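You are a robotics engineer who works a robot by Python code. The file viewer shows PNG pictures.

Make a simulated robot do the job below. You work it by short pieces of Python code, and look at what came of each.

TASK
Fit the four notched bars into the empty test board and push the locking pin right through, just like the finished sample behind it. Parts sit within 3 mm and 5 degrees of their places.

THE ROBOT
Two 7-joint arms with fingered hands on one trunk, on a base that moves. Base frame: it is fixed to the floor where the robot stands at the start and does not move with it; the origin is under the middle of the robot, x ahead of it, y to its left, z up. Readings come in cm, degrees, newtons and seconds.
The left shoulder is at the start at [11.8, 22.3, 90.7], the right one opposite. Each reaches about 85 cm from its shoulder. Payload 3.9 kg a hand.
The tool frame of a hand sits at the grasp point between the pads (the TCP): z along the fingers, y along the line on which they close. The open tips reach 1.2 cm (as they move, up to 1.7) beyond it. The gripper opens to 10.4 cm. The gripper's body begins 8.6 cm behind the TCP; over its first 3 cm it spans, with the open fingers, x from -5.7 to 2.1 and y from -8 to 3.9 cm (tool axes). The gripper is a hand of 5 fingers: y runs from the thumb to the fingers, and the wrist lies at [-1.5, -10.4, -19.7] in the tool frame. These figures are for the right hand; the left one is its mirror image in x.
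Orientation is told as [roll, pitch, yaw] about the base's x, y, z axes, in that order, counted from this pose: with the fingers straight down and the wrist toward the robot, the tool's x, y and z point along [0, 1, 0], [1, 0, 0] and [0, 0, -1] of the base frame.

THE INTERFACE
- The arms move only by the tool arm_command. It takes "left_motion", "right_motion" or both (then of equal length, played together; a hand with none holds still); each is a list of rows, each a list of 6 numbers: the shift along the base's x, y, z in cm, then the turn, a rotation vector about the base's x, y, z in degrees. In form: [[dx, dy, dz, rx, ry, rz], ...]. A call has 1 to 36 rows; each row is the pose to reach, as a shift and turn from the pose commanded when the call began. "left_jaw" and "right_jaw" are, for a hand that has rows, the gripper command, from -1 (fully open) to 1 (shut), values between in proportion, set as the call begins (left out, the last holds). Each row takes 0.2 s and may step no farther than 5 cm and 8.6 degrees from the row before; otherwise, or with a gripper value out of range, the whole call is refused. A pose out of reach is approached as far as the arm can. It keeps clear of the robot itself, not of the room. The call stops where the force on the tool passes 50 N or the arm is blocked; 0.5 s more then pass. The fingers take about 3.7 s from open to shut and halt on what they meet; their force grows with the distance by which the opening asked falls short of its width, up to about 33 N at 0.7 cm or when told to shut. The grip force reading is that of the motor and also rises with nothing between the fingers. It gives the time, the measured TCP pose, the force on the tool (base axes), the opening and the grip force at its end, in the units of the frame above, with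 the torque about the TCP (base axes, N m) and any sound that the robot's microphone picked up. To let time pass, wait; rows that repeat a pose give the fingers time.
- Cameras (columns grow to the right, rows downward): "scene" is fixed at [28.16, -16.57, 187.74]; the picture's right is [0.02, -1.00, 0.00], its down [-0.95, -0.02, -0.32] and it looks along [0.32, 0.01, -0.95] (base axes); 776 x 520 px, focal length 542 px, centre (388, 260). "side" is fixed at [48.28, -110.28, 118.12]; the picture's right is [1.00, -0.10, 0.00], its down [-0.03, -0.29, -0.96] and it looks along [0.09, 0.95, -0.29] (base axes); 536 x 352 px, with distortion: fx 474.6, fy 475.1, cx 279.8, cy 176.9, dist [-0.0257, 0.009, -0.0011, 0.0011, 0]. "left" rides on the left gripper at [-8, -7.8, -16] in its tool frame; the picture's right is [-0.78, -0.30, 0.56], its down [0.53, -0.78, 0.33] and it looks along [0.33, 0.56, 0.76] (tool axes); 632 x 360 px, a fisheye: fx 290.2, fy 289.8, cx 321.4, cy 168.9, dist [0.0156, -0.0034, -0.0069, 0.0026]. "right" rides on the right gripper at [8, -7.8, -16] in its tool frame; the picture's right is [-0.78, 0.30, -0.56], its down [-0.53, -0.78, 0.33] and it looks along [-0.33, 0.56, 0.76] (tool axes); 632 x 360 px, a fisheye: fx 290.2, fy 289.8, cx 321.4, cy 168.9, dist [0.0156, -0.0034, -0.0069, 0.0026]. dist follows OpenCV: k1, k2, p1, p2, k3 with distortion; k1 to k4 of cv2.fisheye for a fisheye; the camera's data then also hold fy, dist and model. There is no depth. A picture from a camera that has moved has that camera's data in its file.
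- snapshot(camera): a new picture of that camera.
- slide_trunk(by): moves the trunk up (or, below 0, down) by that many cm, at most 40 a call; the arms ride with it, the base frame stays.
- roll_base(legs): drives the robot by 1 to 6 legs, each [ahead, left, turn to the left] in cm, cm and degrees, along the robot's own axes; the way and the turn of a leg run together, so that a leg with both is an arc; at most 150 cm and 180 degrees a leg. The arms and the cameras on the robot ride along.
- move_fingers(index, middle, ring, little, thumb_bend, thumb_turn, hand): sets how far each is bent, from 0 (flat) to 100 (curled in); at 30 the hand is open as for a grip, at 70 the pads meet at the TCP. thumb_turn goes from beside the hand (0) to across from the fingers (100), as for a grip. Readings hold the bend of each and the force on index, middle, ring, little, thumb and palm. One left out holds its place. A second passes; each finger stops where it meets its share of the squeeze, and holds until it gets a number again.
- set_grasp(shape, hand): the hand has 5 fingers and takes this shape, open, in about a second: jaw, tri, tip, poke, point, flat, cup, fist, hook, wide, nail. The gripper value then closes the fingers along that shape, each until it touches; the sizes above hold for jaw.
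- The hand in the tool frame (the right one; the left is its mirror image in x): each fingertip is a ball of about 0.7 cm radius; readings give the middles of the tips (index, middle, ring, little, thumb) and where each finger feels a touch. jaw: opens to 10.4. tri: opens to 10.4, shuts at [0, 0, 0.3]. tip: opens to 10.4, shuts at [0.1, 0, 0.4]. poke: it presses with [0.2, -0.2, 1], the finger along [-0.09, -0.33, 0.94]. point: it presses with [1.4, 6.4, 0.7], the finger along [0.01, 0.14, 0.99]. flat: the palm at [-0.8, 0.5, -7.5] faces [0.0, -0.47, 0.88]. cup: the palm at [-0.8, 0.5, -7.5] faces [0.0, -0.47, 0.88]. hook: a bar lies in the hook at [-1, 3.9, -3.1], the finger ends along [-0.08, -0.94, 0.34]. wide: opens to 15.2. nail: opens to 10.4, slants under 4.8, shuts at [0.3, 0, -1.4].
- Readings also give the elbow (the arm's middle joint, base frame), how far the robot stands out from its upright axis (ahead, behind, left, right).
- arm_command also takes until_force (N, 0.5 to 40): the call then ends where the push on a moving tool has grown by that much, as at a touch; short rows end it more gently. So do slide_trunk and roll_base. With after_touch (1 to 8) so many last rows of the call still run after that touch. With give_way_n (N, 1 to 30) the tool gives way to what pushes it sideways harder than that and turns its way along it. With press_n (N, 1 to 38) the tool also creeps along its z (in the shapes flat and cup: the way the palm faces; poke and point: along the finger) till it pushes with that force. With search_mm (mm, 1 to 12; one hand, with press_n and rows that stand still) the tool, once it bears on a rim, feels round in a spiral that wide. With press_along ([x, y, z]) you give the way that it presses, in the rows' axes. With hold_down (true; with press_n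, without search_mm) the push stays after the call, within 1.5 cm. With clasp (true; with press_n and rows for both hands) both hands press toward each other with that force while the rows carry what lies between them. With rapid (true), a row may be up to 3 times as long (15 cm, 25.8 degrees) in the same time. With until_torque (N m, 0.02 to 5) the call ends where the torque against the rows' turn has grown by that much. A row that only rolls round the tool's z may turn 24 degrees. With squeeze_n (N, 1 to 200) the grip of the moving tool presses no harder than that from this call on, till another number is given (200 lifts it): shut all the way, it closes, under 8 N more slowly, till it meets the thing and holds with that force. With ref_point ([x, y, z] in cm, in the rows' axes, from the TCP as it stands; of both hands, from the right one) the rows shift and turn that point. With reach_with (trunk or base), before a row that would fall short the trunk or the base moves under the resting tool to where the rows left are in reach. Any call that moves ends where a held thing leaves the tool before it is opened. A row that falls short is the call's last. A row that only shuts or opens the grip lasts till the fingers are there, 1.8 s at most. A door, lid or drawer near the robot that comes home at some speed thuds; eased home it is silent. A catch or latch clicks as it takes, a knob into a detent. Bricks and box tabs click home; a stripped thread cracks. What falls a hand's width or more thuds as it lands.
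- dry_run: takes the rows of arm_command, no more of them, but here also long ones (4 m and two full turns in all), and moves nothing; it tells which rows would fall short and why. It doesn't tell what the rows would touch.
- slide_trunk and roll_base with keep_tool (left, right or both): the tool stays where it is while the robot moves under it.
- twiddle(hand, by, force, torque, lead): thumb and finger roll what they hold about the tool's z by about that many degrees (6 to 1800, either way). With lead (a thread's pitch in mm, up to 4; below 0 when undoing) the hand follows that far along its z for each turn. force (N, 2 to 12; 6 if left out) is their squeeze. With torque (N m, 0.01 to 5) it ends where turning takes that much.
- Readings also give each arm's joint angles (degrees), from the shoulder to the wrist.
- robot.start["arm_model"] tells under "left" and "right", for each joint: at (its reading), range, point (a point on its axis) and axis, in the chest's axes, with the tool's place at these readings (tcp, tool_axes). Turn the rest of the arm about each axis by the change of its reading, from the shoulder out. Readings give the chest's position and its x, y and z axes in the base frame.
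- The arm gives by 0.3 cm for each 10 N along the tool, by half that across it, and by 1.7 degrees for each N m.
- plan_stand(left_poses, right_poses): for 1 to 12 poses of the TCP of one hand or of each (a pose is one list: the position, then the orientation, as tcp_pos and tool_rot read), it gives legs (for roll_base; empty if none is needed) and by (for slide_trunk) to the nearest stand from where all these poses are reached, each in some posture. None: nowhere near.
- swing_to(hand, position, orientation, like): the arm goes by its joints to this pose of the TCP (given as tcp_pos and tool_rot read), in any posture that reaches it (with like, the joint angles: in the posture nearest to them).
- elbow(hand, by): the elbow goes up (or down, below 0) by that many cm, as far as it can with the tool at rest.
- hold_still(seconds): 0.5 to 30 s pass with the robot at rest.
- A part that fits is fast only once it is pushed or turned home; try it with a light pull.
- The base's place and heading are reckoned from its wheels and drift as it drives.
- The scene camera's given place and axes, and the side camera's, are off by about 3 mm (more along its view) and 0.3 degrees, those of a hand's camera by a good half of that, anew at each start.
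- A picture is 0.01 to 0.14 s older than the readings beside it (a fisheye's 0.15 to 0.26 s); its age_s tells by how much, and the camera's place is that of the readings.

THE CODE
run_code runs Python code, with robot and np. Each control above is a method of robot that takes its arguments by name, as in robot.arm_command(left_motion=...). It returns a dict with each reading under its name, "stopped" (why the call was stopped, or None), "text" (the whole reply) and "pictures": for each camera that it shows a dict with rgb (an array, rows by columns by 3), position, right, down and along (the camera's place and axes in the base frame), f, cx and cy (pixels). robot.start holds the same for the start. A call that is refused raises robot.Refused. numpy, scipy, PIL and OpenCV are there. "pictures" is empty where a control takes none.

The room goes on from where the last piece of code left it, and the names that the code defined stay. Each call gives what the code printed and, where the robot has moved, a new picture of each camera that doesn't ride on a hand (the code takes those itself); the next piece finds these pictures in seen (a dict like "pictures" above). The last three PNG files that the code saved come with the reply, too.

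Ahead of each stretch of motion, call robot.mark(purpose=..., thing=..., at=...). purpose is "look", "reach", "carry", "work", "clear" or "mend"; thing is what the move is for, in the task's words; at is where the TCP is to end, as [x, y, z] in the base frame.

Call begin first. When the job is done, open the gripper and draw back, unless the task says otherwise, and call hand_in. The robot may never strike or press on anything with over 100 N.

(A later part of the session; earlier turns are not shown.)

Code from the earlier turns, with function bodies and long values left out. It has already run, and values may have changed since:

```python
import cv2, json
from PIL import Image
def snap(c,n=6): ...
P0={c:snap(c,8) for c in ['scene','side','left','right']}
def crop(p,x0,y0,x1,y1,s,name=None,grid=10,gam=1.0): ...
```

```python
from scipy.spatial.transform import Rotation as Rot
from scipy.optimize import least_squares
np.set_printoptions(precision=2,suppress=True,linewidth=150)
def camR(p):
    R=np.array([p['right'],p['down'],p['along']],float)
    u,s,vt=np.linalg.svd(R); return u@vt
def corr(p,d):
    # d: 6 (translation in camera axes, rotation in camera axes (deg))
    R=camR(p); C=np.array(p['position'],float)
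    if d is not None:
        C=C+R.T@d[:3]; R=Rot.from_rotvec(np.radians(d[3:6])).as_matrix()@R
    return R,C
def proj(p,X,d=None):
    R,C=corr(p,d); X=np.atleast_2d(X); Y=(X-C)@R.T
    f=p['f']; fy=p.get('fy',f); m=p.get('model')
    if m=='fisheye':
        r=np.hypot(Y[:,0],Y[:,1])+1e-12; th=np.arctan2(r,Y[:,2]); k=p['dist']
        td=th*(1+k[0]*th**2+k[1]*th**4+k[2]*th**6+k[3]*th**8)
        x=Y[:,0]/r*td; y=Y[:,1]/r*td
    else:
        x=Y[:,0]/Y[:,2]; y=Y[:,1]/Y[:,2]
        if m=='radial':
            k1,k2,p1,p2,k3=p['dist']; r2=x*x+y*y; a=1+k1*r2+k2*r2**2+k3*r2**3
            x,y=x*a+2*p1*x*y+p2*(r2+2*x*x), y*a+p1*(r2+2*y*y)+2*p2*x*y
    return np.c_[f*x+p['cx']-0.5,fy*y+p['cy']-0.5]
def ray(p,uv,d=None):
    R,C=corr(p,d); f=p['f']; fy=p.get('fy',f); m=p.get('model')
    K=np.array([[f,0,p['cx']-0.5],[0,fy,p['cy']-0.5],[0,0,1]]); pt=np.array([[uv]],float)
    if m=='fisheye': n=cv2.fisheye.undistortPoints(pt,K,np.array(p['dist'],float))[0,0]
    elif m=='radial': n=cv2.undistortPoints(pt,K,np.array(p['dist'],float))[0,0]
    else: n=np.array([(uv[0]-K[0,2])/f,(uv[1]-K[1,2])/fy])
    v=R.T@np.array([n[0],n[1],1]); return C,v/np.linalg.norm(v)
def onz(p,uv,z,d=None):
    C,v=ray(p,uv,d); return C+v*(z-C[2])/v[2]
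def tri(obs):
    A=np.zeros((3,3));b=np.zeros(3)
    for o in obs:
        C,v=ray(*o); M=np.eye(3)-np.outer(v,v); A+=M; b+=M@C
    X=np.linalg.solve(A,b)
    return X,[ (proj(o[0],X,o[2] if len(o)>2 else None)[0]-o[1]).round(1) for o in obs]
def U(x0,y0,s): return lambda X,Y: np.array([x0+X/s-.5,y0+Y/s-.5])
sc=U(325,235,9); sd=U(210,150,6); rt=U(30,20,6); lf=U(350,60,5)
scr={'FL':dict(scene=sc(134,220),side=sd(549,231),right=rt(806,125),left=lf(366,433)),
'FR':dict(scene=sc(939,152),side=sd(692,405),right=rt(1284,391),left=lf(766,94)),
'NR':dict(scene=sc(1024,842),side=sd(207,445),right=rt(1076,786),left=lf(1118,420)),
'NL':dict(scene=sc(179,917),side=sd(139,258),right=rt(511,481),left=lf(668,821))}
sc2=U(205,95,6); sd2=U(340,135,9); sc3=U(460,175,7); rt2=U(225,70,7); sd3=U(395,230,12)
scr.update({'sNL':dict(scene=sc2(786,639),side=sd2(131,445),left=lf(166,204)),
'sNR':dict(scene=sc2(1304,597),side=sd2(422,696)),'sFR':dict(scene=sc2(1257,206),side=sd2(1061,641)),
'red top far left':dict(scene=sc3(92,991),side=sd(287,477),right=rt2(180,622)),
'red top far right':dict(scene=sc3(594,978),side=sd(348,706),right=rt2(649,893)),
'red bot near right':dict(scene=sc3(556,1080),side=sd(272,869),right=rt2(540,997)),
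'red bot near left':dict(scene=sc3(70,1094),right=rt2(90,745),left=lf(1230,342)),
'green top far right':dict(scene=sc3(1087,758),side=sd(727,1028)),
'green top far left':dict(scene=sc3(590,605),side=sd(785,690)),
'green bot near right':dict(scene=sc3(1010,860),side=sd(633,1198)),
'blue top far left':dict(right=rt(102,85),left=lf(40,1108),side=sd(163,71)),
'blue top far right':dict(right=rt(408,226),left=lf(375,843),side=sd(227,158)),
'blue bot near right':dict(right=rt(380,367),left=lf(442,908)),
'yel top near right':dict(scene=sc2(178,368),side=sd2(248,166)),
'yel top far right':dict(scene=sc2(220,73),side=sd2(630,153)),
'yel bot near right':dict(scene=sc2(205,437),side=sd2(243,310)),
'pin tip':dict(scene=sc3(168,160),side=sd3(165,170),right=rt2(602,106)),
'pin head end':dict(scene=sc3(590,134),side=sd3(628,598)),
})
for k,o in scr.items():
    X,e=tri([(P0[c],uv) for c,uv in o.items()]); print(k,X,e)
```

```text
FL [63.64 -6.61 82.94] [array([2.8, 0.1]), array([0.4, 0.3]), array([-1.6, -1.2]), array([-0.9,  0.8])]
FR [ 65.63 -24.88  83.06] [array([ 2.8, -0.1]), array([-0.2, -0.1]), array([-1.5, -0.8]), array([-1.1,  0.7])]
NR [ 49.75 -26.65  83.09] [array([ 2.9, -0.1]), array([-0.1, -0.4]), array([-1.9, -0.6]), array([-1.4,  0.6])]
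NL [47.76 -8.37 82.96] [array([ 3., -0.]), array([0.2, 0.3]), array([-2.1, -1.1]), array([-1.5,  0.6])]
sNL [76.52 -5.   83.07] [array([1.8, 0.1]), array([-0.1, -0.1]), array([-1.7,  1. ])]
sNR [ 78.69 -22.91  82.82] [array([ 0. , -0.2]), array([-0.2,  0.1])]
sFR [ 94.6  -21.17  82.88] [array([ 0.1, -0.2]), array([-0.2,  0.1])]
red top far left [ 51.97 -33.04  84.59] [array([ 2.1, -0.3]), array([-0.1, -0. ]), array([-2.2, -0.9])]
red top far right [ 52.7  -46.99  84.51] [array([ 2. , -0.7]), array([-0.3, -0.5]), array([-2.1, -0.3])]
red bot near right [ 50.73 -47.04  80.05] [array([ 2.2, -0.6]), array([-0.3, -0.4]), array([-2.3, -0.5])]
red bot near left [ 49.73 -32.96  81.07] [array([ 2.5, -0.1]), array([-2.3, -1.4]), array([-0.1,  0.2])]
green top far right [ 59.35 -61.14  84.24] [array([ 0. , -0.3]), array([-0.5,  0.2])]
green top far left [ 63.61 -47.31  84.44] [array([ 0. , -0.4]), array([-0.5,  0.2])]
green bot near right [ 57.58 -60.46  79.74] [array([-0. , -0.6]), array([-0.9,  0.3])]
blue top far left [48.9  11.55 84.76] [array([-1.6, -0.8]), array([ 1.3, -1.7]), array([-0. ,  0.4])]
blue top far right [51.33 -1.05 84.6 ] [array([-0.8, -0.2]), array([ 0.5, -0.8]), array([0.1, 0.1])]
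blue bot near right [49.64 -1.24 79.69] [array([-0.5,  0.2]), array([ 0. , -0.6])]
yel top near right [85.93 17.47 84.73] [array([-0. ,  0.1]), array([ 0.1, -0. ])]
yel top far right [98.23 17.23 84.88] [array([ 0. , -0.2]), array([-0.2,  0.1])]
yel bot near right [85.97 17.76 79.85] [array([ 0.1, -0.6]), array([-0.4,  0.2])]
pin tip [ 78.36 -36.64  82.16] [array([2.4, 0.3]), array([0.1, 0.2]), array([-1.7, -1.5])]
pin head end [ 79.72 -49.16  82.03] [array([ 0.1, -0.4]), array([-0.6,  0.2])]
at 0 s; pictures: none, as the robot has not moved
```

```python
cams=['scene','side','left','right']
keys=['FL','FR','NR','NL','sNL','sNR','sFR','red top far left','red top far right','blue top far left','blue top far right','pin tip']
X0=np.array([tri([(P0[c],uv) for c,uv in scr[k].items()])[0] for k in keys])
def res(v):
    D=v[:24].reshape(4,6); X=v[24:].reshape(-1,3); r=[]
    for i,k in enumerate(keys):
        w=1/0.25 if i<7 else 1/0.8
        for c,uv in scr[k].items(): r+=list(w*(proj(P0[c],X[i],D[cams.index(c)])[0]-uv))
    for j in range(4):
        s=np.array([.3,.3,.5,.3,.3,.3])*(1 if j<2 else .6); r+=list(D[j]/s)
    r+=list((X[:7,2]-X[:7,2].mean())/0.02)
    return np.array(r)
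so=least_squares(res,np.r_[np.zeros(24),X0.ravel()])
DC={c:so.x[6*i:6*i+6].copy() for i,c in enumerate(cams)}; print(DC, so.cost)
Xs=so.x[24:].reshape(-1,3); print(Xs)
bc=Xs[:4].mean(0); v=(Xs[0]-Xs[1]+Xs[3]-Xs[2])/2; u=(Xs[0]+Xs[1]-Xs[2]-Xs[3])/2
print(bc,np.linalg.norm(u),np.linalg.norm(v),np.degrees(np.arctan2(u[1],u[0])),np.degrees(np.arctan2(-v[0],v[1])))
def Rz(a): return Rot.from_euler('z',a,degrees=True).as_matrix()
def rect(p,d,O,ex,ey,xr,yr,s=50,gam=1):
    # picture: right = ex, up = ey
    a=np.arange(xr[0],xr[1],1/s); b=np.arange(yr[1],yr[0],-1/s)
    A,B=np.meshgrid(a,b); X=np.array(O)+A.reshape(-1,1)*ex+B.reshape(-1,1)*ey
    uv=proj(p,X,d).reshape(A.shape+(2,)).astype(np.float32)
    im=cv2.remap(p['rgb'],uv[...,0],uv[...,1],cv2.INTER_CUBIC)
    if gam!=1: im=(255*(im/255.)**gam).astype(np.uint8)
    ov=im.copy()
    for x in range(int(np.ceil(xr[0])),int(xr[1])+1):
        X_=int(round((x-xr[0])*s)); cv2.line(ov,(X_,0),(X_,im.shape[0]),(255,0,255),1); cv2.putText(im,str(x),(X_+2,12),0,.4,(255,0,255),1); cv2.putText(ov,str(x),(X_+2,12),0,.4,(255,0,255),1)
    for y in range(int(np.ceil(yr[0])),int(yr[1])+1):
        Y_=int(round((yr[1]-y)*s)); cv2.line(ov,(0,Y_),(im.shape[1],Y_),(255,0,255),1); cv2.putText(im,str(y),(2,Y_-2),0,.4,(255,0,255),1); cv2.putText(ov,str(y),(2,Y_-2),0,.4,(255,0,255),1)
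    return cv2.addWeighted(im,.7,ov,.3,0)
def save(im,n): Image.fromarray(im).save(n)
by=np.degrees(np.arctan2(u[1],u[0]))/2+np.degrees(np.arctan2(-v[0],v[1]))/2
RB=Rz(by)
for c,n in zip(['scene','left','right'],'abc'):
    save(rect(P0[c],DC[c],bc,-RB[:,1],RB[:,0],(-11,11),(-10,10)),n+'.png')
```

```text
{'scene': array([ 0.17, -0.06,  0.15,  0.01, -0.26,  0.15]), 'side': array([-0.01, -0.05, -0.11,  0.07, -0.05, -0.07]), 'left': array([ 0.01,  0.03,  0.23, -0.03,  0.04,  0.03]), 'right': array([ 0.  , -0.01, -0.24, -0.04,  0.14, -0.09])} 6.153272245957067
[[ 63.66  -6.74  82.99]
 [ 65.72 -24.98  82.99]
 [ 49.83 -26.76  83.  ]
 [ 47.8   -8.5   82.99]
 [ 76.57  -5.28  83.  ]
 [ 78.63 -23.54  82.99]
 [ 94.49 -21.78  83.  ]
 [ 52.01 -33.27  84.62]
 [ 52.75 -47.26  84.52]
 [ 48.95  11.85  84.64]
 [ 51.39  -0.84  84.53]
 [ 78.4  -36.86  82.19]]
[ 56.75 -16.74  82.99] 15.976442667200558 18.367518964188786 6.354514346528648 6.39803178593957
at 0 s; pictures: a.png, b.png, c.png
```

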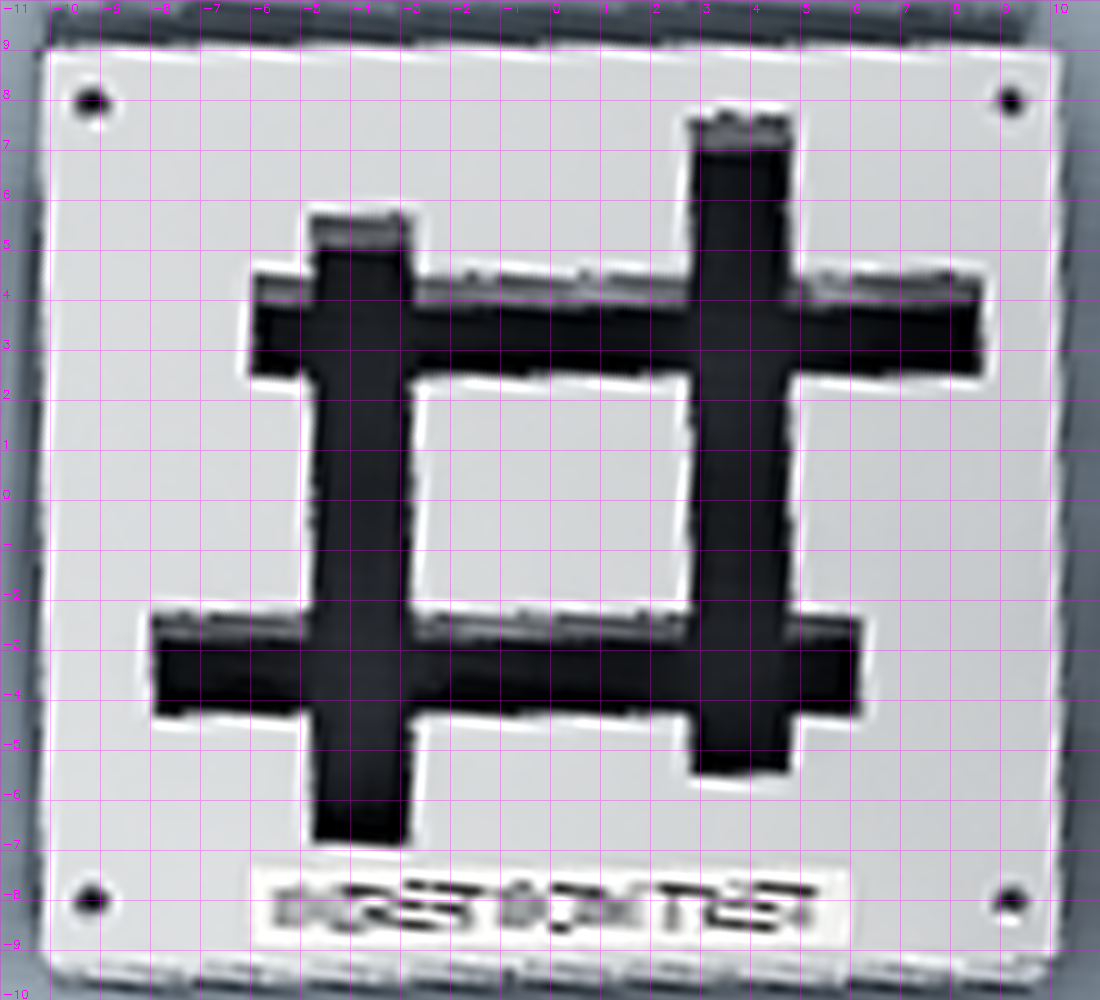

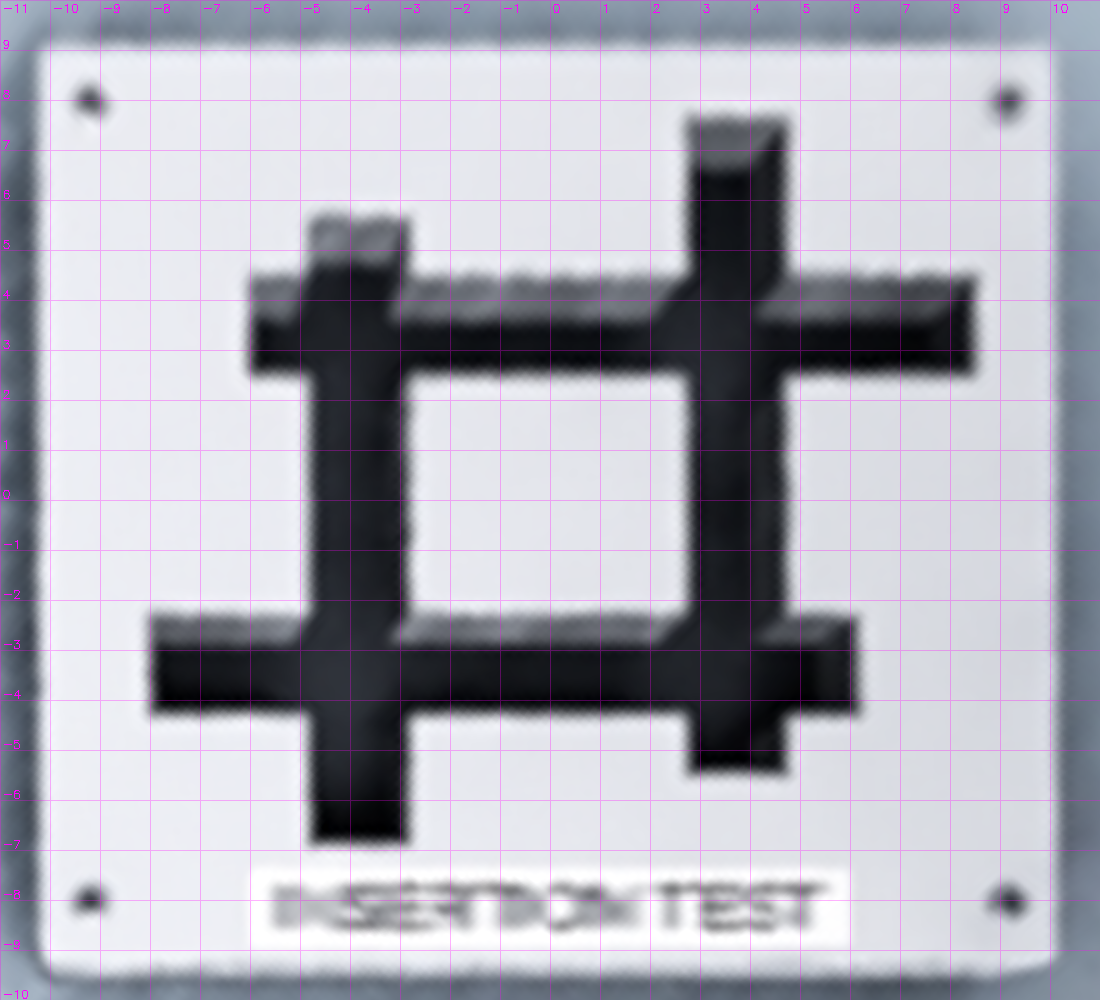

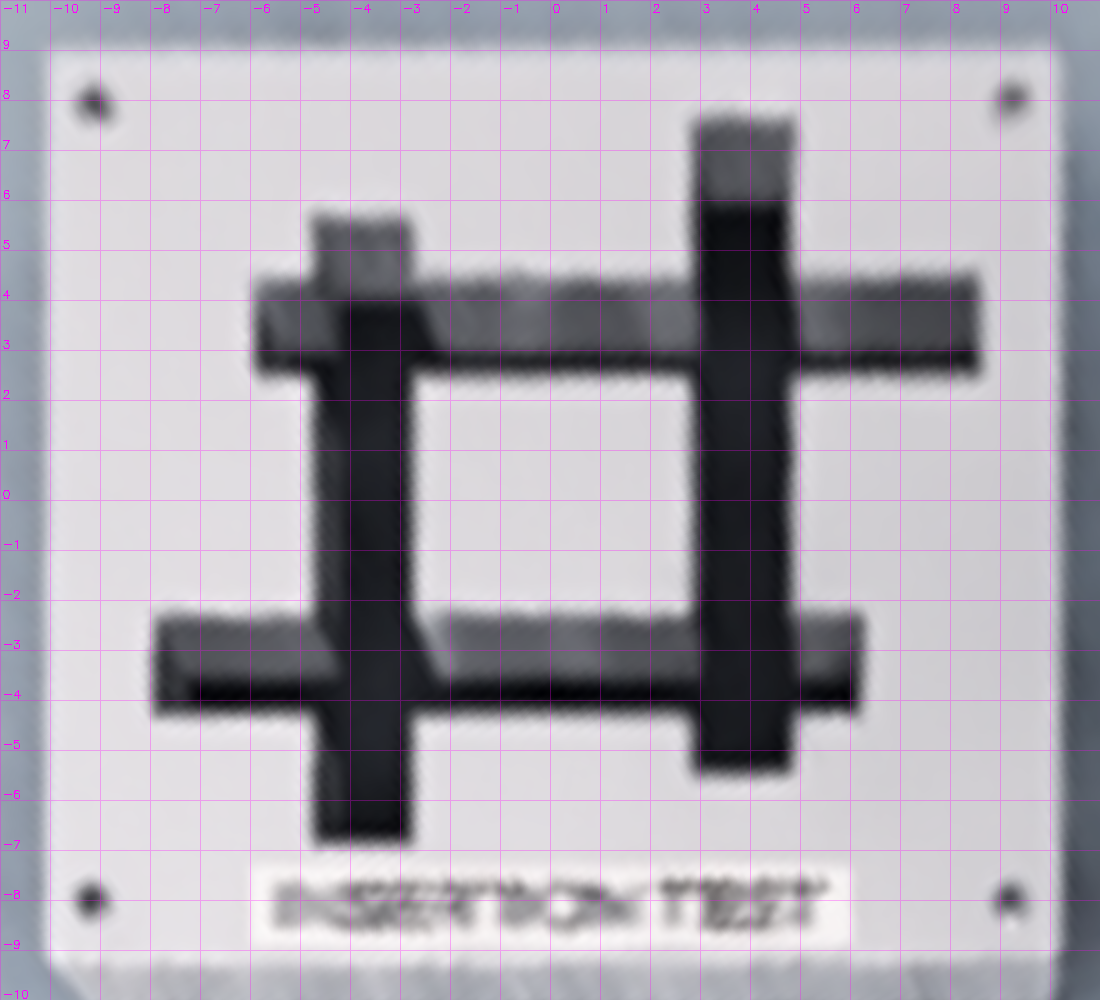

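```python
from scipy.ndimage import map_coordinates, gaussian_filter1d
M={}
def setp(n,**k):
    for a,b in k.items(): M[n+'.'+a]=float(b)
def poseof(m,n):
    return Rot.from_euler('xyz',[m.get(n+'.rx',0),m.get(n+'.ry',0),m[n+'.yaw']],degrees=True).as_matrix(), np.array([m[n+'.x'],m[n+'.y'],m.get(n+'.z',m['T.z'])])
NT={'red':(1,1),'yellow':(-1,1),'green':(1,-1),'blue':(-1,-1)} # notch at -x, +x ; 1 = top
def bar_local(m,k):
    L=m[k+'.L'];W=m['bar.W'];H=m['bar.H'];nw=m['bar.nw'];nd=m['bar.nd']
    ns=[(m[k+'.n0'],NT[k][0]),(m[k+'.n1'],NT[k][1])]
    pr=[(-L/2,0)]
    for c,t in ns:
        if t<0: pr+=[(c-nw/2,0),(c-nw/2,nd),(c+nw/2,nd),(c+nw/2,0)]
    pr+=[(L/2,0),(L/2,H)]
    for c,t in ns[::-1]:
        if t>0: pr+=[(c+nw/2,H),(c+nw/2,H-nd),(c-nw/2,H-nd),(c-nw/2,H)]
    pr+=[(-L/2,H)]
    E=[]
    for i,(a,b) in enumerate(pr):
        a2,b2=pr[(i+1)%len(pr)]
        E+=[[(a,-W/2,b),(a2,-W/2,b2)],[(a,W/2,b),(a2,W/2,b2)],[(a,-W/2,b),(a,W/2,b)]]
    xs=[-L/2,ns[0][0]-nw/2,ns[0][0]+nw/2,ns[1][0]-nw/2,ns[1][0]+nw/2,L/2];B=[]
    for i in range(5):
        z0,z1=0,H
        if i%2: z0,z1=((0,H-nd) if ns[i//2][1]>0 else (nd,H))
        B.append([(xs[i],-W/2,z0),(xs[i+1],W/2,z1)])
    return np.array(E,float),np.array(B,float)
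def board_local(m,slots=True):
    a=m['B.a'];b=m['B.b'];w=m['B.sw']/2
    loops=[[(-a,-b),(a,-b),(a,b),(-a,b)]]
    r,g,y,bl=m['B.r'],m['B.g'],m['B.yl'],m['B.bl']
    if slots:
        loops.append([(r+w,bl+w),(g-w,bl+w),(g-w,y-w),(r+w,y-w)])
        loops.append([(r-w,m['B.r0']),(r+w,m['B.r0']),(r+w,bl-w),(g-w,bl-w),(g-w,m['B.g0']),(g+w,m['B.g0']),(g+w,bl-w),(m['B.b1'],bl-w),(m['B.b1'],bl+w),(g+w,bl+w),(g+w,y-w),(m['B.y1'],y-w),(m['B.y1'],y+w),(g+w,y+w),(g+w,m['B.g1']),(g-w,m['B.g1']),(g-w,y+w),(r+w,y+w),(r+w,m['B.r1']),(r-w,m['B.r1']),(r-w,y+w),(m['B.y0'],y+w),(m['B.y0'],y-w),(r-w,y-w),(r-w,bl+w),(m['B.b0'],bl+w),(m['B.b0'],bl-w),(r-w,bl-w)])
    E=[[l[i]+(0,),l[(i+1)%len(l)]+(0,)] for l in loops for i in range(len(l))]
    return np.array(E,float),np.array([[(-a,-b,-3),(a,b,0)]],float)
def geom(m,n):
    k=n.split('#')[0]
    E,B=board_local(m) if k=='B' else board_local(m,False) if k=='S' else bar_local(m,k)
    R,t=poseof(m,n); return E@R.T+t,(R,t,B)
def hidden(C,X,solids,eps=0.03):
    h=np.zeros(len(X),bool)
    for R,t,B in solids:
        o=(C-t)@R; d=(X-t)@R-o; d=np.where(np.abs(d)<1e-9,1e-9,d)
        for i,(lo,hi) in enumerate(B):
            e0=np.full(3,eps);e1=e0.copy()
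            if len(B)==5 and i%2: e0[0]=e1[0]=-2*eps
            t0=(lo+e0-o)/d;t1=(hi-e1-o)/d
            tn=np.minimum(t0,t1).max(1);tf=np.maximum(t0,t1).min(1)
            h|=(tn<tf)&(tn<1)&(tf>0)
    return h
def dcam(m,c):
    d=np.array([m[c.split('#')[0]+'.d%d'%i] for i in range(6)])
    if '#' in c: d=d+np.array([m.get(c+'.d%d'%i,0) for i in range(6)])
    return d
def cmask(rgb,k):
    hsv=cv2.cvtColor(rgb,cv2.COLOR_RGB2HSV).astype(int);h,s,v=hsv[...,0]*2,hsv[...,1],hsv[...,2]
    if k=='red': return ((h<12)|(h>340))&(s>130)&(v>35)
    if k=='green': return (h>105)&(h<160)&(s>110)&(v>25)
    if k=='blue': return (h>205)&(h<245)&(s>150)&(v>40)
    if k=='yellow': return (h>42)&(h<62)&(s>150)&(v>70)
    if k=='orange': return (h>12)&(h<38)&(s>140)&(v>70)
    return (s<45)&(v>140)
def measure(m,p,c,n,others,rng=2.5,step=1.5,thr=5):
    E,sol=geom(m,n);sols=[sol]+[geom(m,o)[1] for o in others if o!=n];d=dcam(m,c);R,C=corr(p,d)
    a=proj(p,E[:,0],d);b=proj(p,E[:,1],d);ln=np.linalg.norm(b-a,axis=1);I=[];T=[]
    for i,l in enumerate(ln):
        if l<5 or l>900: continue
        t=np.arange(2,l-2+1e-6,step)/l;I+=[i]*len(t);T+=list(t)
    if not I: return None
    I=np.array(I);T=np.array(T);X=E[I,0]+(E[I,1]-E[I,0])*T[:,None]
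    uv=proj(p,X,d);tg=proj(p,X+(E[I,1]-E[I,0])*1e-3,d)-uv;tg/=np.linalg.norm(tg,axis=1)[:,None];N=np.c_[-tg[:,1],tg[:,0]]
    h,w=p['rgb'].shape[:2]
    ok=~hidden(C,X,sols)&(uv[:,0]>3)&(uv[:,0]<w-4)&(uv[:,1]>3)&(uv[:,1]<h-4)&((X-C)@R[2]>0)
    I,T,uv,N,tg=I[ok],T[ok],uv[ok],N[ok],tg[ok]
    if len(I)==0: return None
    # drop points with a near parallel neighbour edge
    dd=uv[:,None]-uv[None];near=(np.abs((dd*N[:,None]).sum(2))<2.2)&(np.abs((dd*tg[:,None]).sum(2))<step)&(I[:,None]!=I[None])&(np.abs(tg@tg.T)>.9)
    ok=~near.any(1)
    s=np.arange(-rng-.5,rng+.51,.1);pts=uv[:,None]+N[:,None]*s[None,:,None]
    im=p['rgb'].astype(float)
    pr=np.stack([map_coordinates(im[...,k],[pts[...,1],pts[...,0]],order=3,mode='nearest') for k in range(3)],-1)
    g=np.linalg.norm(gaussian_filter1d(pr,4,axis=1,order=1,mode='nearest'),axis=2)*10
    j=g.argmax(1);gm=g.max(1);ok&=(j>5)&(j<len(s)-6)&(gm>thr)
    q=uv+N*s[j][:,None]
    mk=cmask(p['rgb'],n.split('#')[0]).astype(float)
    m1=map_coordinates(mk,(q+N*1.8)[:,::-1].T,order=1)>.5;m2=map_coordinates(mk,(q-N*1.8)[:,::-1].T,order=1)>.5
    ok&=m1|m2;wt=np.where(m1&m2,.35,1.)*np.clip(gm/25,.3,1)
    if 'bad' in p: ok&=~(map_coordinates(p['bad'].astype(float),q[:,::-1].T,order=0)>.5)
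    return dict(p=p,c=c,n=n,I=I[ok],T=T[ok],q=q[ok],N=N[ok],w=wt[ok])
def eres(m,ms):
    G={};r=[]
    for z in ms:
        if z['n'] not in G: G[z['n']]=geom(m,z['n'])[0]
        E=G[z['n']];X=E[z['I'],0]+(E[z['I'],1]-E[z['I'],0])*z['T'][:,None]
        r.append(((proj(z['p'],X,dcam(m,z['c']))-z['q'])*z['N']).sum(1)*z['w'])
    return r
def fit(m,views,free,prior={},rngs=(3,2,1.5),extra=None,verbose=True,sig=0.7):
    m=dict(m)
    for k in free: m.setdefault(k,0.)
    for rng in rngs:
        ms=[measure(m,v[0],v[1],n,v[2]+(v[3] if len(v)>3 else []),rng) for v in views for n in v[2]];ms=[z for z in ms if z and len(z['I'])]
        x0=np.array([m[k] for k in free])
        def f(x):
            mm=dict(m);mm.update(zip(free,x));r=np.concatenate(eres(mm,ms))
            r=np.sign(r)*np.sqrt(np.log1p((r/(rng/4))**2))*(rng/4)/sig
            return np.r_[r,[(mm[k]-a)/b for k,(a,b) in prior.items()],(x-x0)*.05,extra(mm) if extra else []]
        so=least_squares(f,x0,method='lm',diff_step=None);m.update(zip(free,so.x))
    sd_=np.sqrt(np.diag(np.linalg.pinv(so.jac.T@so.jac)))
    if verbose:
        print('; '.join('%s %.3f(%.3f)'%(k,m[k],s) for k,s in zip(free,sd_)))
        print([(z['c'],z['n'],len(r),round(float(np.median(np.abs(r))),2)) for z,r in zip(ms,eres(m,ms))])
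    return m
def overlay(m,p,c,ns,box=None,s=4,name=None,gam=1):
    d=dcam(m,c);R,C=corr(p,d);G=[geom(m,n) for n in ns];sols=[g[1] for g in G];Q=[]
    for E,_ in G:
        X=np.concatenate([e[0]+(e[1]-e[0])*np.linspace(0,1,int(np.linalg.norm(e[1]-e[0])*6)+2)[:,None] for e in E])
        X=X[~hidden(C,X,sols)]
        if len(X): Q.append(proj(p,X,d))
    Q=np.concatenate(Q);h,w=p['rgb'].shape[:2]
    if box is None:
        box=(max(0,int(Q[:,0].min())-12),max(0,int(Q[:,1].min())-12),min(w,int(Q[:,0].max())+12),min(h,int(Q[:,1].max())+12))
        s=max(2,min(10,int(1300/(box[2]-box[0])),int(1000/(box[3]-box[1]))))
    im=crop(p,*box,s,grid=20,gam=gam)
    for q in Q: cv2.circle(im,(int(round((q[0]-box[0]+.5)*s-.5)),int(round((q[1]-box[1]+.5)*s-.5))),1,(0,255,255),-1)
    if name: save(im,name)
    return im
setp('T',z=79.8); setp('bar',W=1.95,H=4.8,nw=2.1,nd=2.45)
setp('B',x=bc[0],y=bc[1],z=83,yaw=6.38,a=9.1,b=10.2,sw=2.02,r=-3.28,g=3.49,yl=3.78,bl=-3.81,r0=-6.22,r1=8.0,g0=-8.6,g1=6.0,y0=-6.9,y1=5.7,b0=-5.5,b1=7.68)
sc_=(Xs[4]+Xs[6])/2; setp('S',x=sc_[0],y=sc_[1],z=83,yaw=6.38)
setp('red',x=51.4,y=-40.3,yaw=93,L=14.1,n0=-4.7,n1=2.89)
setp('green',x=60.5,y=-54.2,yaw=73,L=14.5,n0=-2.51,n1=5.08)
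setp('yellow',x=92.1,y=18.0,yaw=-1.1,L=12.5,n0=-2.68,n1=4.09)
setp('blue',x=49.2,y=5.3,yaw=-79.1,L=13.05,n0=-4.37,n1=2.4)
for c in cams: setp(c,**{'d%d'%i:DC[c][i] for i in range(6)})
bars=['red','yellow','green','blue']
overlay(M,P0['scene'],'scene',['B','S']+bars,name='a.png')
overlay(M,P0['right'],'right',['B','S']+bars,name='b.png')
overlay(M,P0['side'],'side',['B','S']+bars,name='c.png');
```

```text
at 0 s; pictures: a.png, b.png, c.png
```

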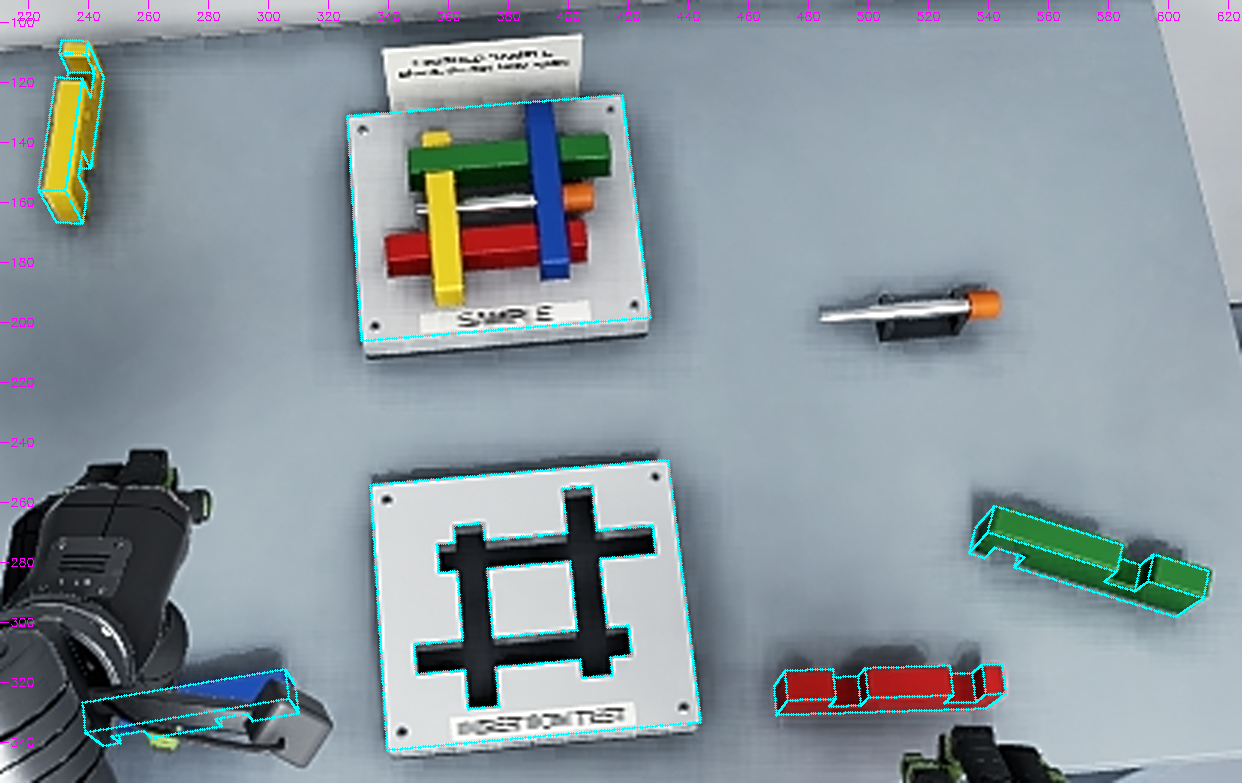

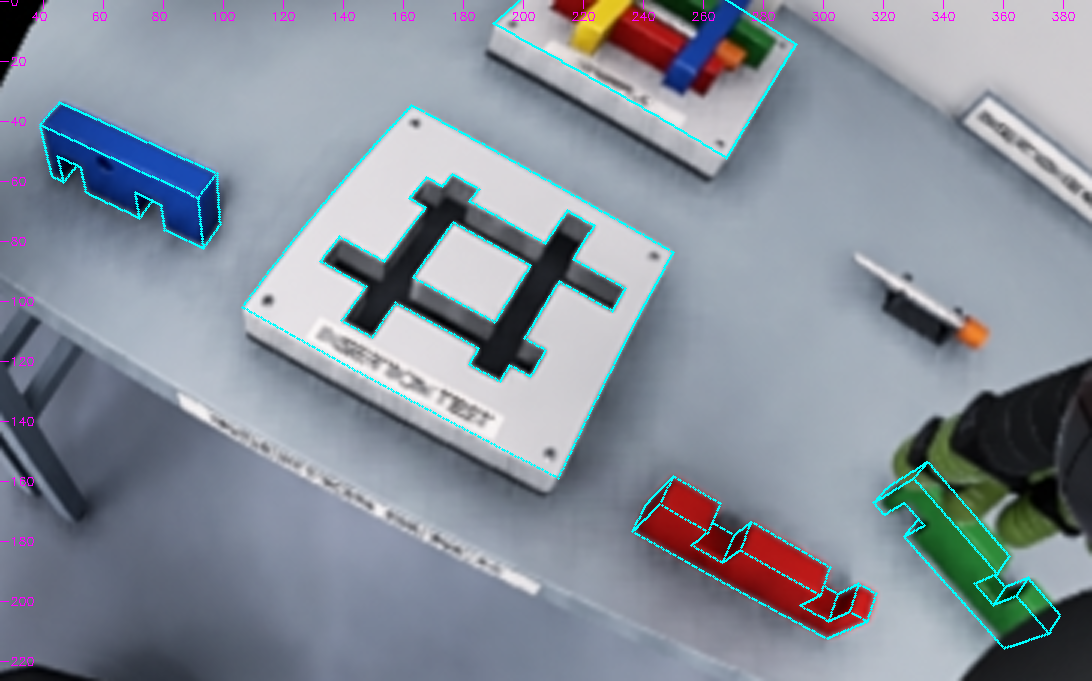

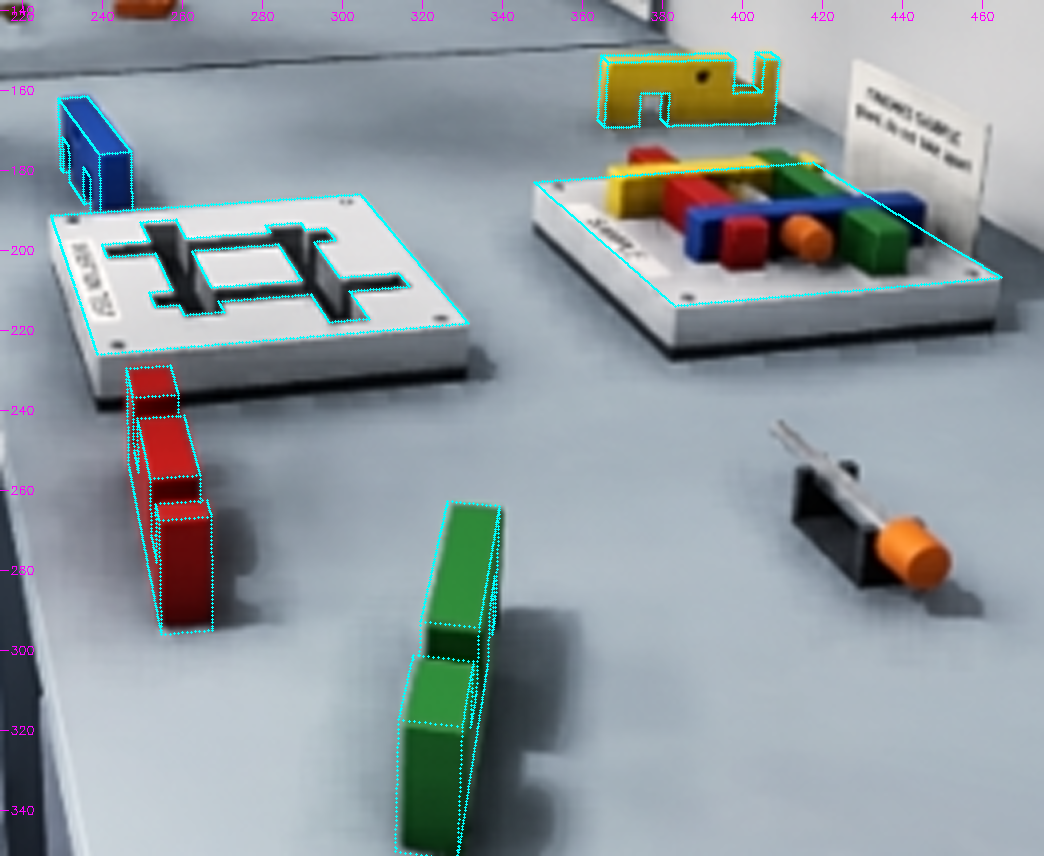

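```python
def badpoly(p,polys):
    b=np.zeros(p['rgb'].shape[:2],np.uint8)
    for q in polys: cv2.fillPoly(b,[np.array(q,np.int32)],1)
    p['bad']=b
badpoly(P0['right'],[[(322,140),(322,162),(338,168),(343,177),(360,176),(380,150)],[(355,214),(378,197),(400,230)],[(205,0),(215,20),(255,35),(285,25),(285,0)]])
badpoly(P0['side'],[[(362,170),(362,195),(385,207),(445,208),(462,200),(450,170)],[(244,224),(262,224),(262,228),(244,228)]])
badpoly(P0['scene'],[[(335,100),(335,135),(408,130),(408,100)]])
badpoly(P0['left'],[[(340,274),(362,278),(375,295),(340,320)],[(330,0),(345,60),(410,15),(400,0)]])
V0=[(P0['scene'],'scene',['B','S','red','green','yellow']),(P0['side'],'side',['B','S']+bars),(P0['left'],'left',['B','S','blue','red']),(P0['right'],'right',['B','S','blue','red','green'])]
camfree=[c+'.d%d'%i for c in cams for i in range(6)]
camprior={c+'.d%d'%i:(0,[.3,.3,.5,.3,.3,.3][i]*(1 if c[0]=='s' else .6)) for c in cams for i in range(6)}
gfree=['T.z','bar.W','bar.H','bar.nw','bar.nd']+['B.'+k for k in 'x y z yaw a b sw r g yl bl r0 r1 g0 g1 y0 y1 b0 b1'.split()]+['S.x','S.y','S.z','S.yaw']+[b+'.'+k for b in bars for k in ['x','y','yaw','L','n0','n1']]
import time;t=time.time()
M=fit(M,V0,gfree+camfree,camprior,extra=lambda m:[(m['S.z']-m['B.z'])/.005],rngs=(2.5,1.5));print(time.time()-t)
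overlay(M,P0['right'],'right',['B','S']+bars,name='b.png')
overlay(M,P0['side'],'side',['B','S']+bars,name='c.png');
for nm,kw in {'yellow pick L':dict(left_poses=[[92,18,84,0,0,-91]]),'yellow pick+place L':dict(left_poses=[[92,18,84,0,0,-91],[92,18,92,0,0,-91],[56,-13,85,0,0,-83.6],[56,-13,92,0,0,-83.6]]),'yellow place L':dict(left_poses=[[56,-13,85,0,0,-83.6]]),
  'right all':dict(right_poses=[[51.4,-40.3,83.5,0,0,3],[53.5,-17,84.5,0,0,6.4],[60.5,-54,83.5,0,0,-17],[60,-17,84.5,0,0,6.4],[49,5,83.5,0,0,11],[57,-20.5,84.5,0,0,96.4]]),
  'pin':dict(right_poses=[[79.7,-48.3,82.3,0,0,6.4],[58,-33,84.5,0,0,6.4]])}.items():
    print(nm,robot.plan_stand(**kw)['text'])
```

```text
T.z 80.158(0.250); bar.W 1.948(0.017); bar.H 4.527(0.045); bar.nw 2.171(0.046); bar.nd 2.314(0.057); B.x 56.594(0.168); B.y -16.771(0.148); B.z 83.003(0.238); B.yaw 6.363(0.110); B.a 9.300(0.039); B.b 10.183(0.041); B.sw 1.985(0.013); B.r -3.076(0.019); B.g 3.702(0.021); B.yl 3.780(0.020); B.bl -3.790(0.021); B.r0 -6.190(0.044); B.r1 7.967(0.047); B.g0 -8.555(0.053); B.g1 5.977(0.043); B.y0 -6.671(0.042); B.y1 5.874(0.050); B.b0 -5.266(0.043); B.b1 7.885(0.056); S.x 85.572(0.261); S.y -13.519(0.172); S.z 83.003(0.238); S.yaw 6.356(0.171); red.x 51.363(0.153); red.y -40.255(0.156); red.yaw 93.113(0.157); red.L 14.058(0.080); red.n0 -4.700(0.060); red.n1 2.870(0.057); yellow.x 91.894(0.305); yellow.y 17.676(0.257); yellow.yaw -0.730(0.422); yellow.L 12.402(0.115); yellow.n0 -2.713(0.102); yellow.n1 4.108(0.080); green.x 60.623(0.175); green.y -54.392(0.192); green.yaw 73.171(0.174); green.L 14.547(0.097); green.n0 -2.556(0.065); green.n1 5.105(0.108); blue.x 49.233(0.167); blue.y 5.259(0.204); blue.yaw -79.501(0.197); blue.L 12.993(0.099); blue.n0 -4.414(0.089); blue.n1 2.368(0.076); scene.d0 0.156(0.220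); scene.d1 -0.069(0.229); scene.d2 0.159(0.286); scene.d3 -0.012(0.125); scene.d4 -0.261(0.124); scene.d5 0.160(0.098); side.d0 0.016(0.202); side.d1 -0.053(0.210); side.d2 -0.036(0.355); side.d3 0.007(0.059); side.d4 -0.004(0.101); side.d5 0.036(0.056); left.d0 0.001(0.142); left.d1 0.009(0.135); left.d2 0.265(0.171); left.d3 -0.100(0.102); left.d4 -0.024(0.119); left.d5 0.037(0.099); right.d0 -0.001(0.136); right.d1 0.031(0.134); right.d2 -0.288(0.162); right.d3 -0.111(0.114); right.d4 0.126(0.100); right.d5 -0.118(0.092)
[('scene', 'B', 486, 0.14), ('scene', 'S', 148, 0.14), ('scene', 'red', 132, 0.16), ('scene', 'green', 168, 0.2), ('scene', 'yellow', 115, 0.15), ('side', 'B', 255, 0.09), ('side', 'S', 82, 0.14), ('side', 'red', 105, 0.11), ('side', 'yellow', 42, 0.15), ('side', 'green', 98, 0.16), ('side', 'blue', 50, 0.09), ('left', 'B', 616, 0.08), ('left', 'S', 123, 0.09), ('left', 'blue', 160, 0.11), ('left', 'red', 102, 0.15), ('right', 'B', 500, 0.08), ('right', 'S', 77, 0.17), ('right', 'blue', 154, 0.1), ('right', 'red', 182, 0.09), ('right', 'green', 84, 0.11)]
13.058803796768188
yellow pick L legs: [[30.0, -7.5, 0.0], [0.0, 0.0, -30.0]]
by: 10.0
yellow pick+place L legs: [[30.0, 0.0, 0.0], [0.0, 0.0, -15.0]]
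by: 10.0
yellow place L legs: [[0.0, -7.5, 0.0]]
by: 0.0
right all legs: []
by: 0.0
pin legs: [[15.0, -7.5, 0.0]]
by: 0.0
at 0 s; pictures: scene, side, b.png, c.png
```

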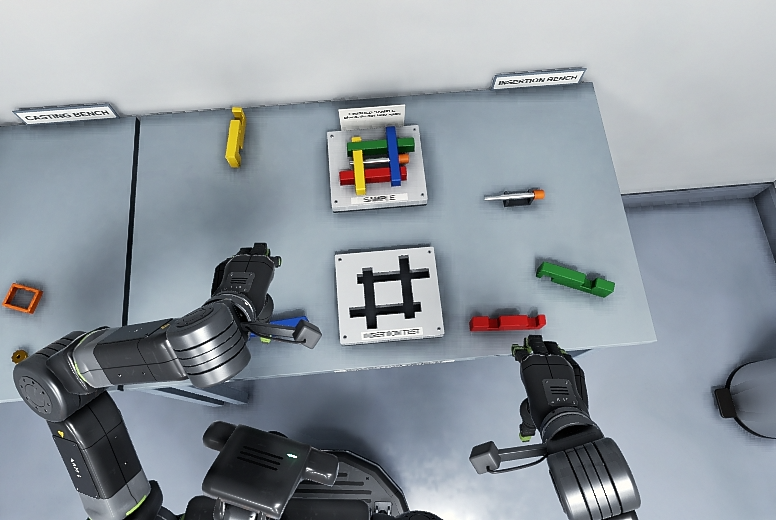

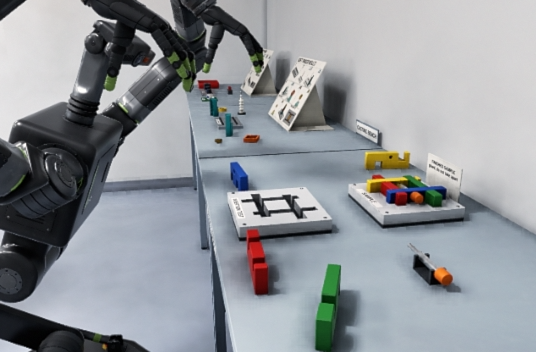

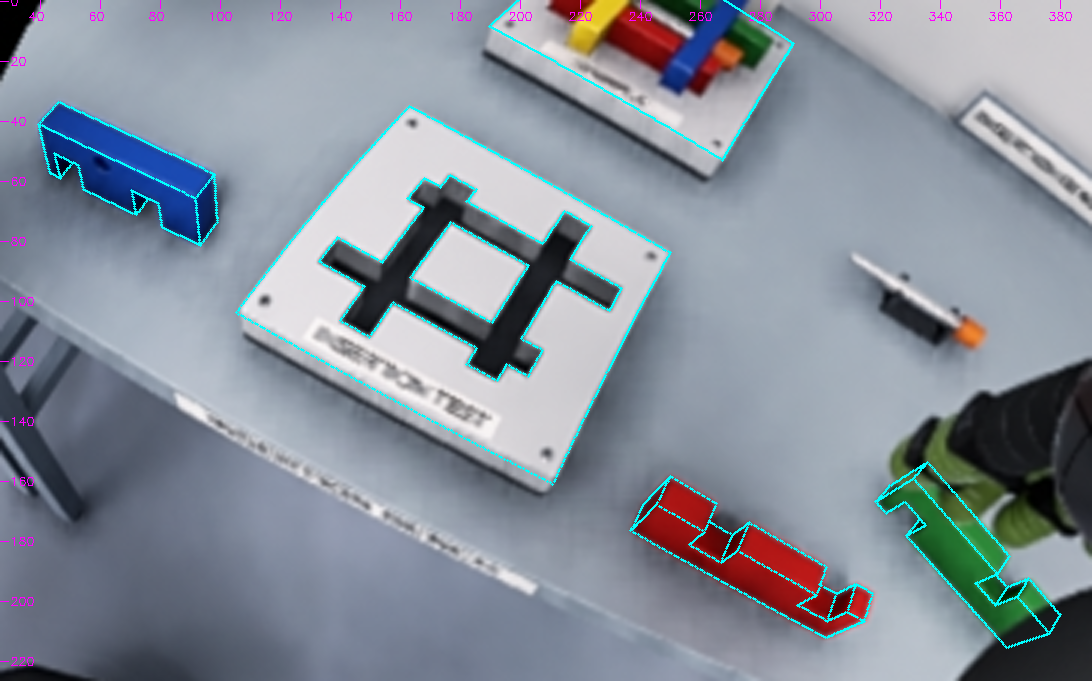

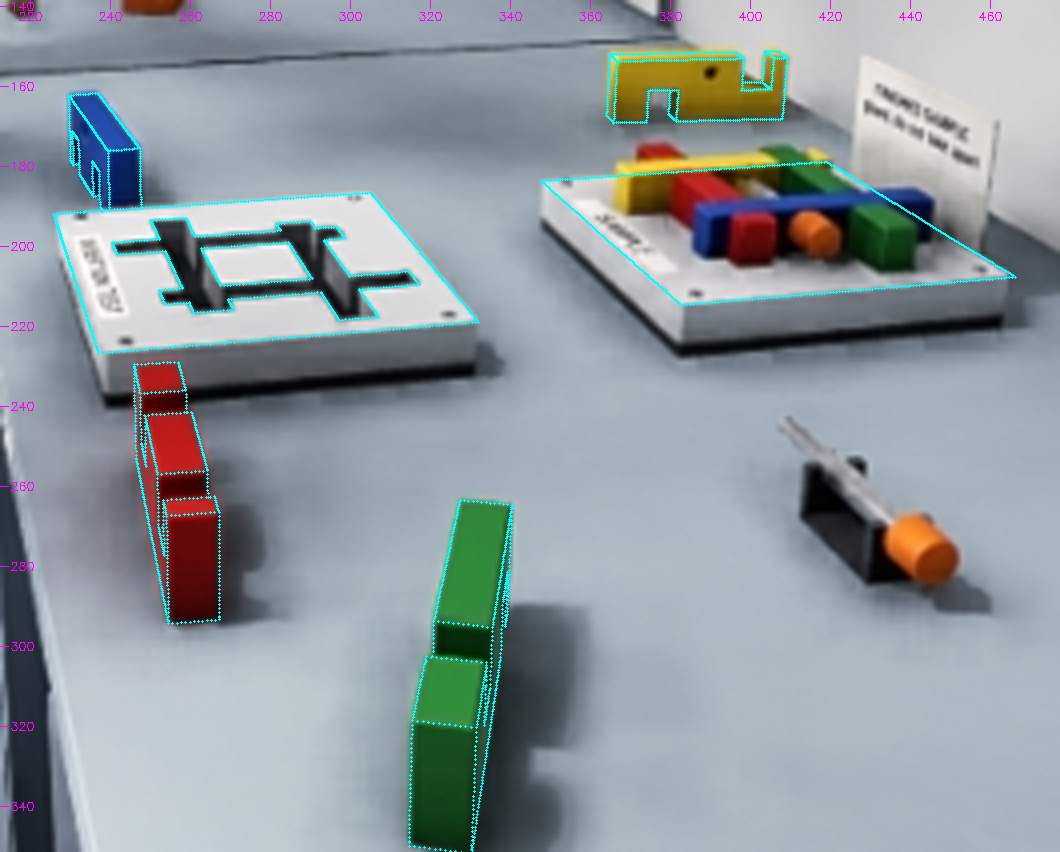

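```python
crop(P0['scene'],0,300,660,520,2,'a.png',grid=20,gam=.7)
crop(P0['side'],0,60,280,352,4,'b.png',grid=20,gam=.6)
crop(P0['right'],0,60,460,360,3,'c.png',grid=20,gam=.7)
D=lambda c:dcam(M,c)
for uv in [(240,379),(440,362),(655,341),(130,389),(138,117),(592,82)]: print('table',onz(P0['scene'],uv,80.15,D('scene')))
print('leg foot',onz(P0['scene'],(247,402),0),onz(P0['right'],(51,172),0),onz(P0['right'],(248,267),0))
for z in (15,20,25,30): print('base front',z,onz(P0['scene'],(330,441),z),onz(P0['scene'],(405,500),z),onz(P0['left'],(535,308),z),onz(P0['right'],(40,222),z),onz(P0['right'],(85,240),z))
```

```text
table [39.6  11.64 80.15]
table [ 43.72 -27.3   80.15]
table [ 48.8  -70.28  80.15]
table [37.25 32.65 80.15]
table [97.98 41.36 80.15]
table [110.11 -63.87  80.15]
leg foot [40.43 30.85  0.  ] [40.73 29.67  0.  ] [ 52.16 -66.99   0.  ]
base front 15 [28.54  0.81 15.  ] [ 12.62 -21.99  15.  ] [ 22.37 -13.85  15.  ] [21.87 15.67 15.  ] [26.82 -3.01 15.  ]
base front 20 [28.53  0.31 20.  ] [ 13.07 -21.84  20.  ] [ 23.19 -13.55  20.  ] [22.15 13.73 20.  ] [26.87 -4.11 20.  ]
base front 25 [28.52 -0.19 25.  ] [ 13.52 -21.68  25.  ] [ 24.01 -13.25  25.  ] [22.43 11.78 25.  ] [26.93 -5.22 25.  ]
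base front 30 [28.51 -0.7  30.  ] [ 13.97 -21.52  30.  ] [ 24.83 -12.95  30.  ] [22.71  9.84 30.  ] [26.98 -6.33 30.  ]
at 0 s; pictures: a.png, b.png, c.png
```

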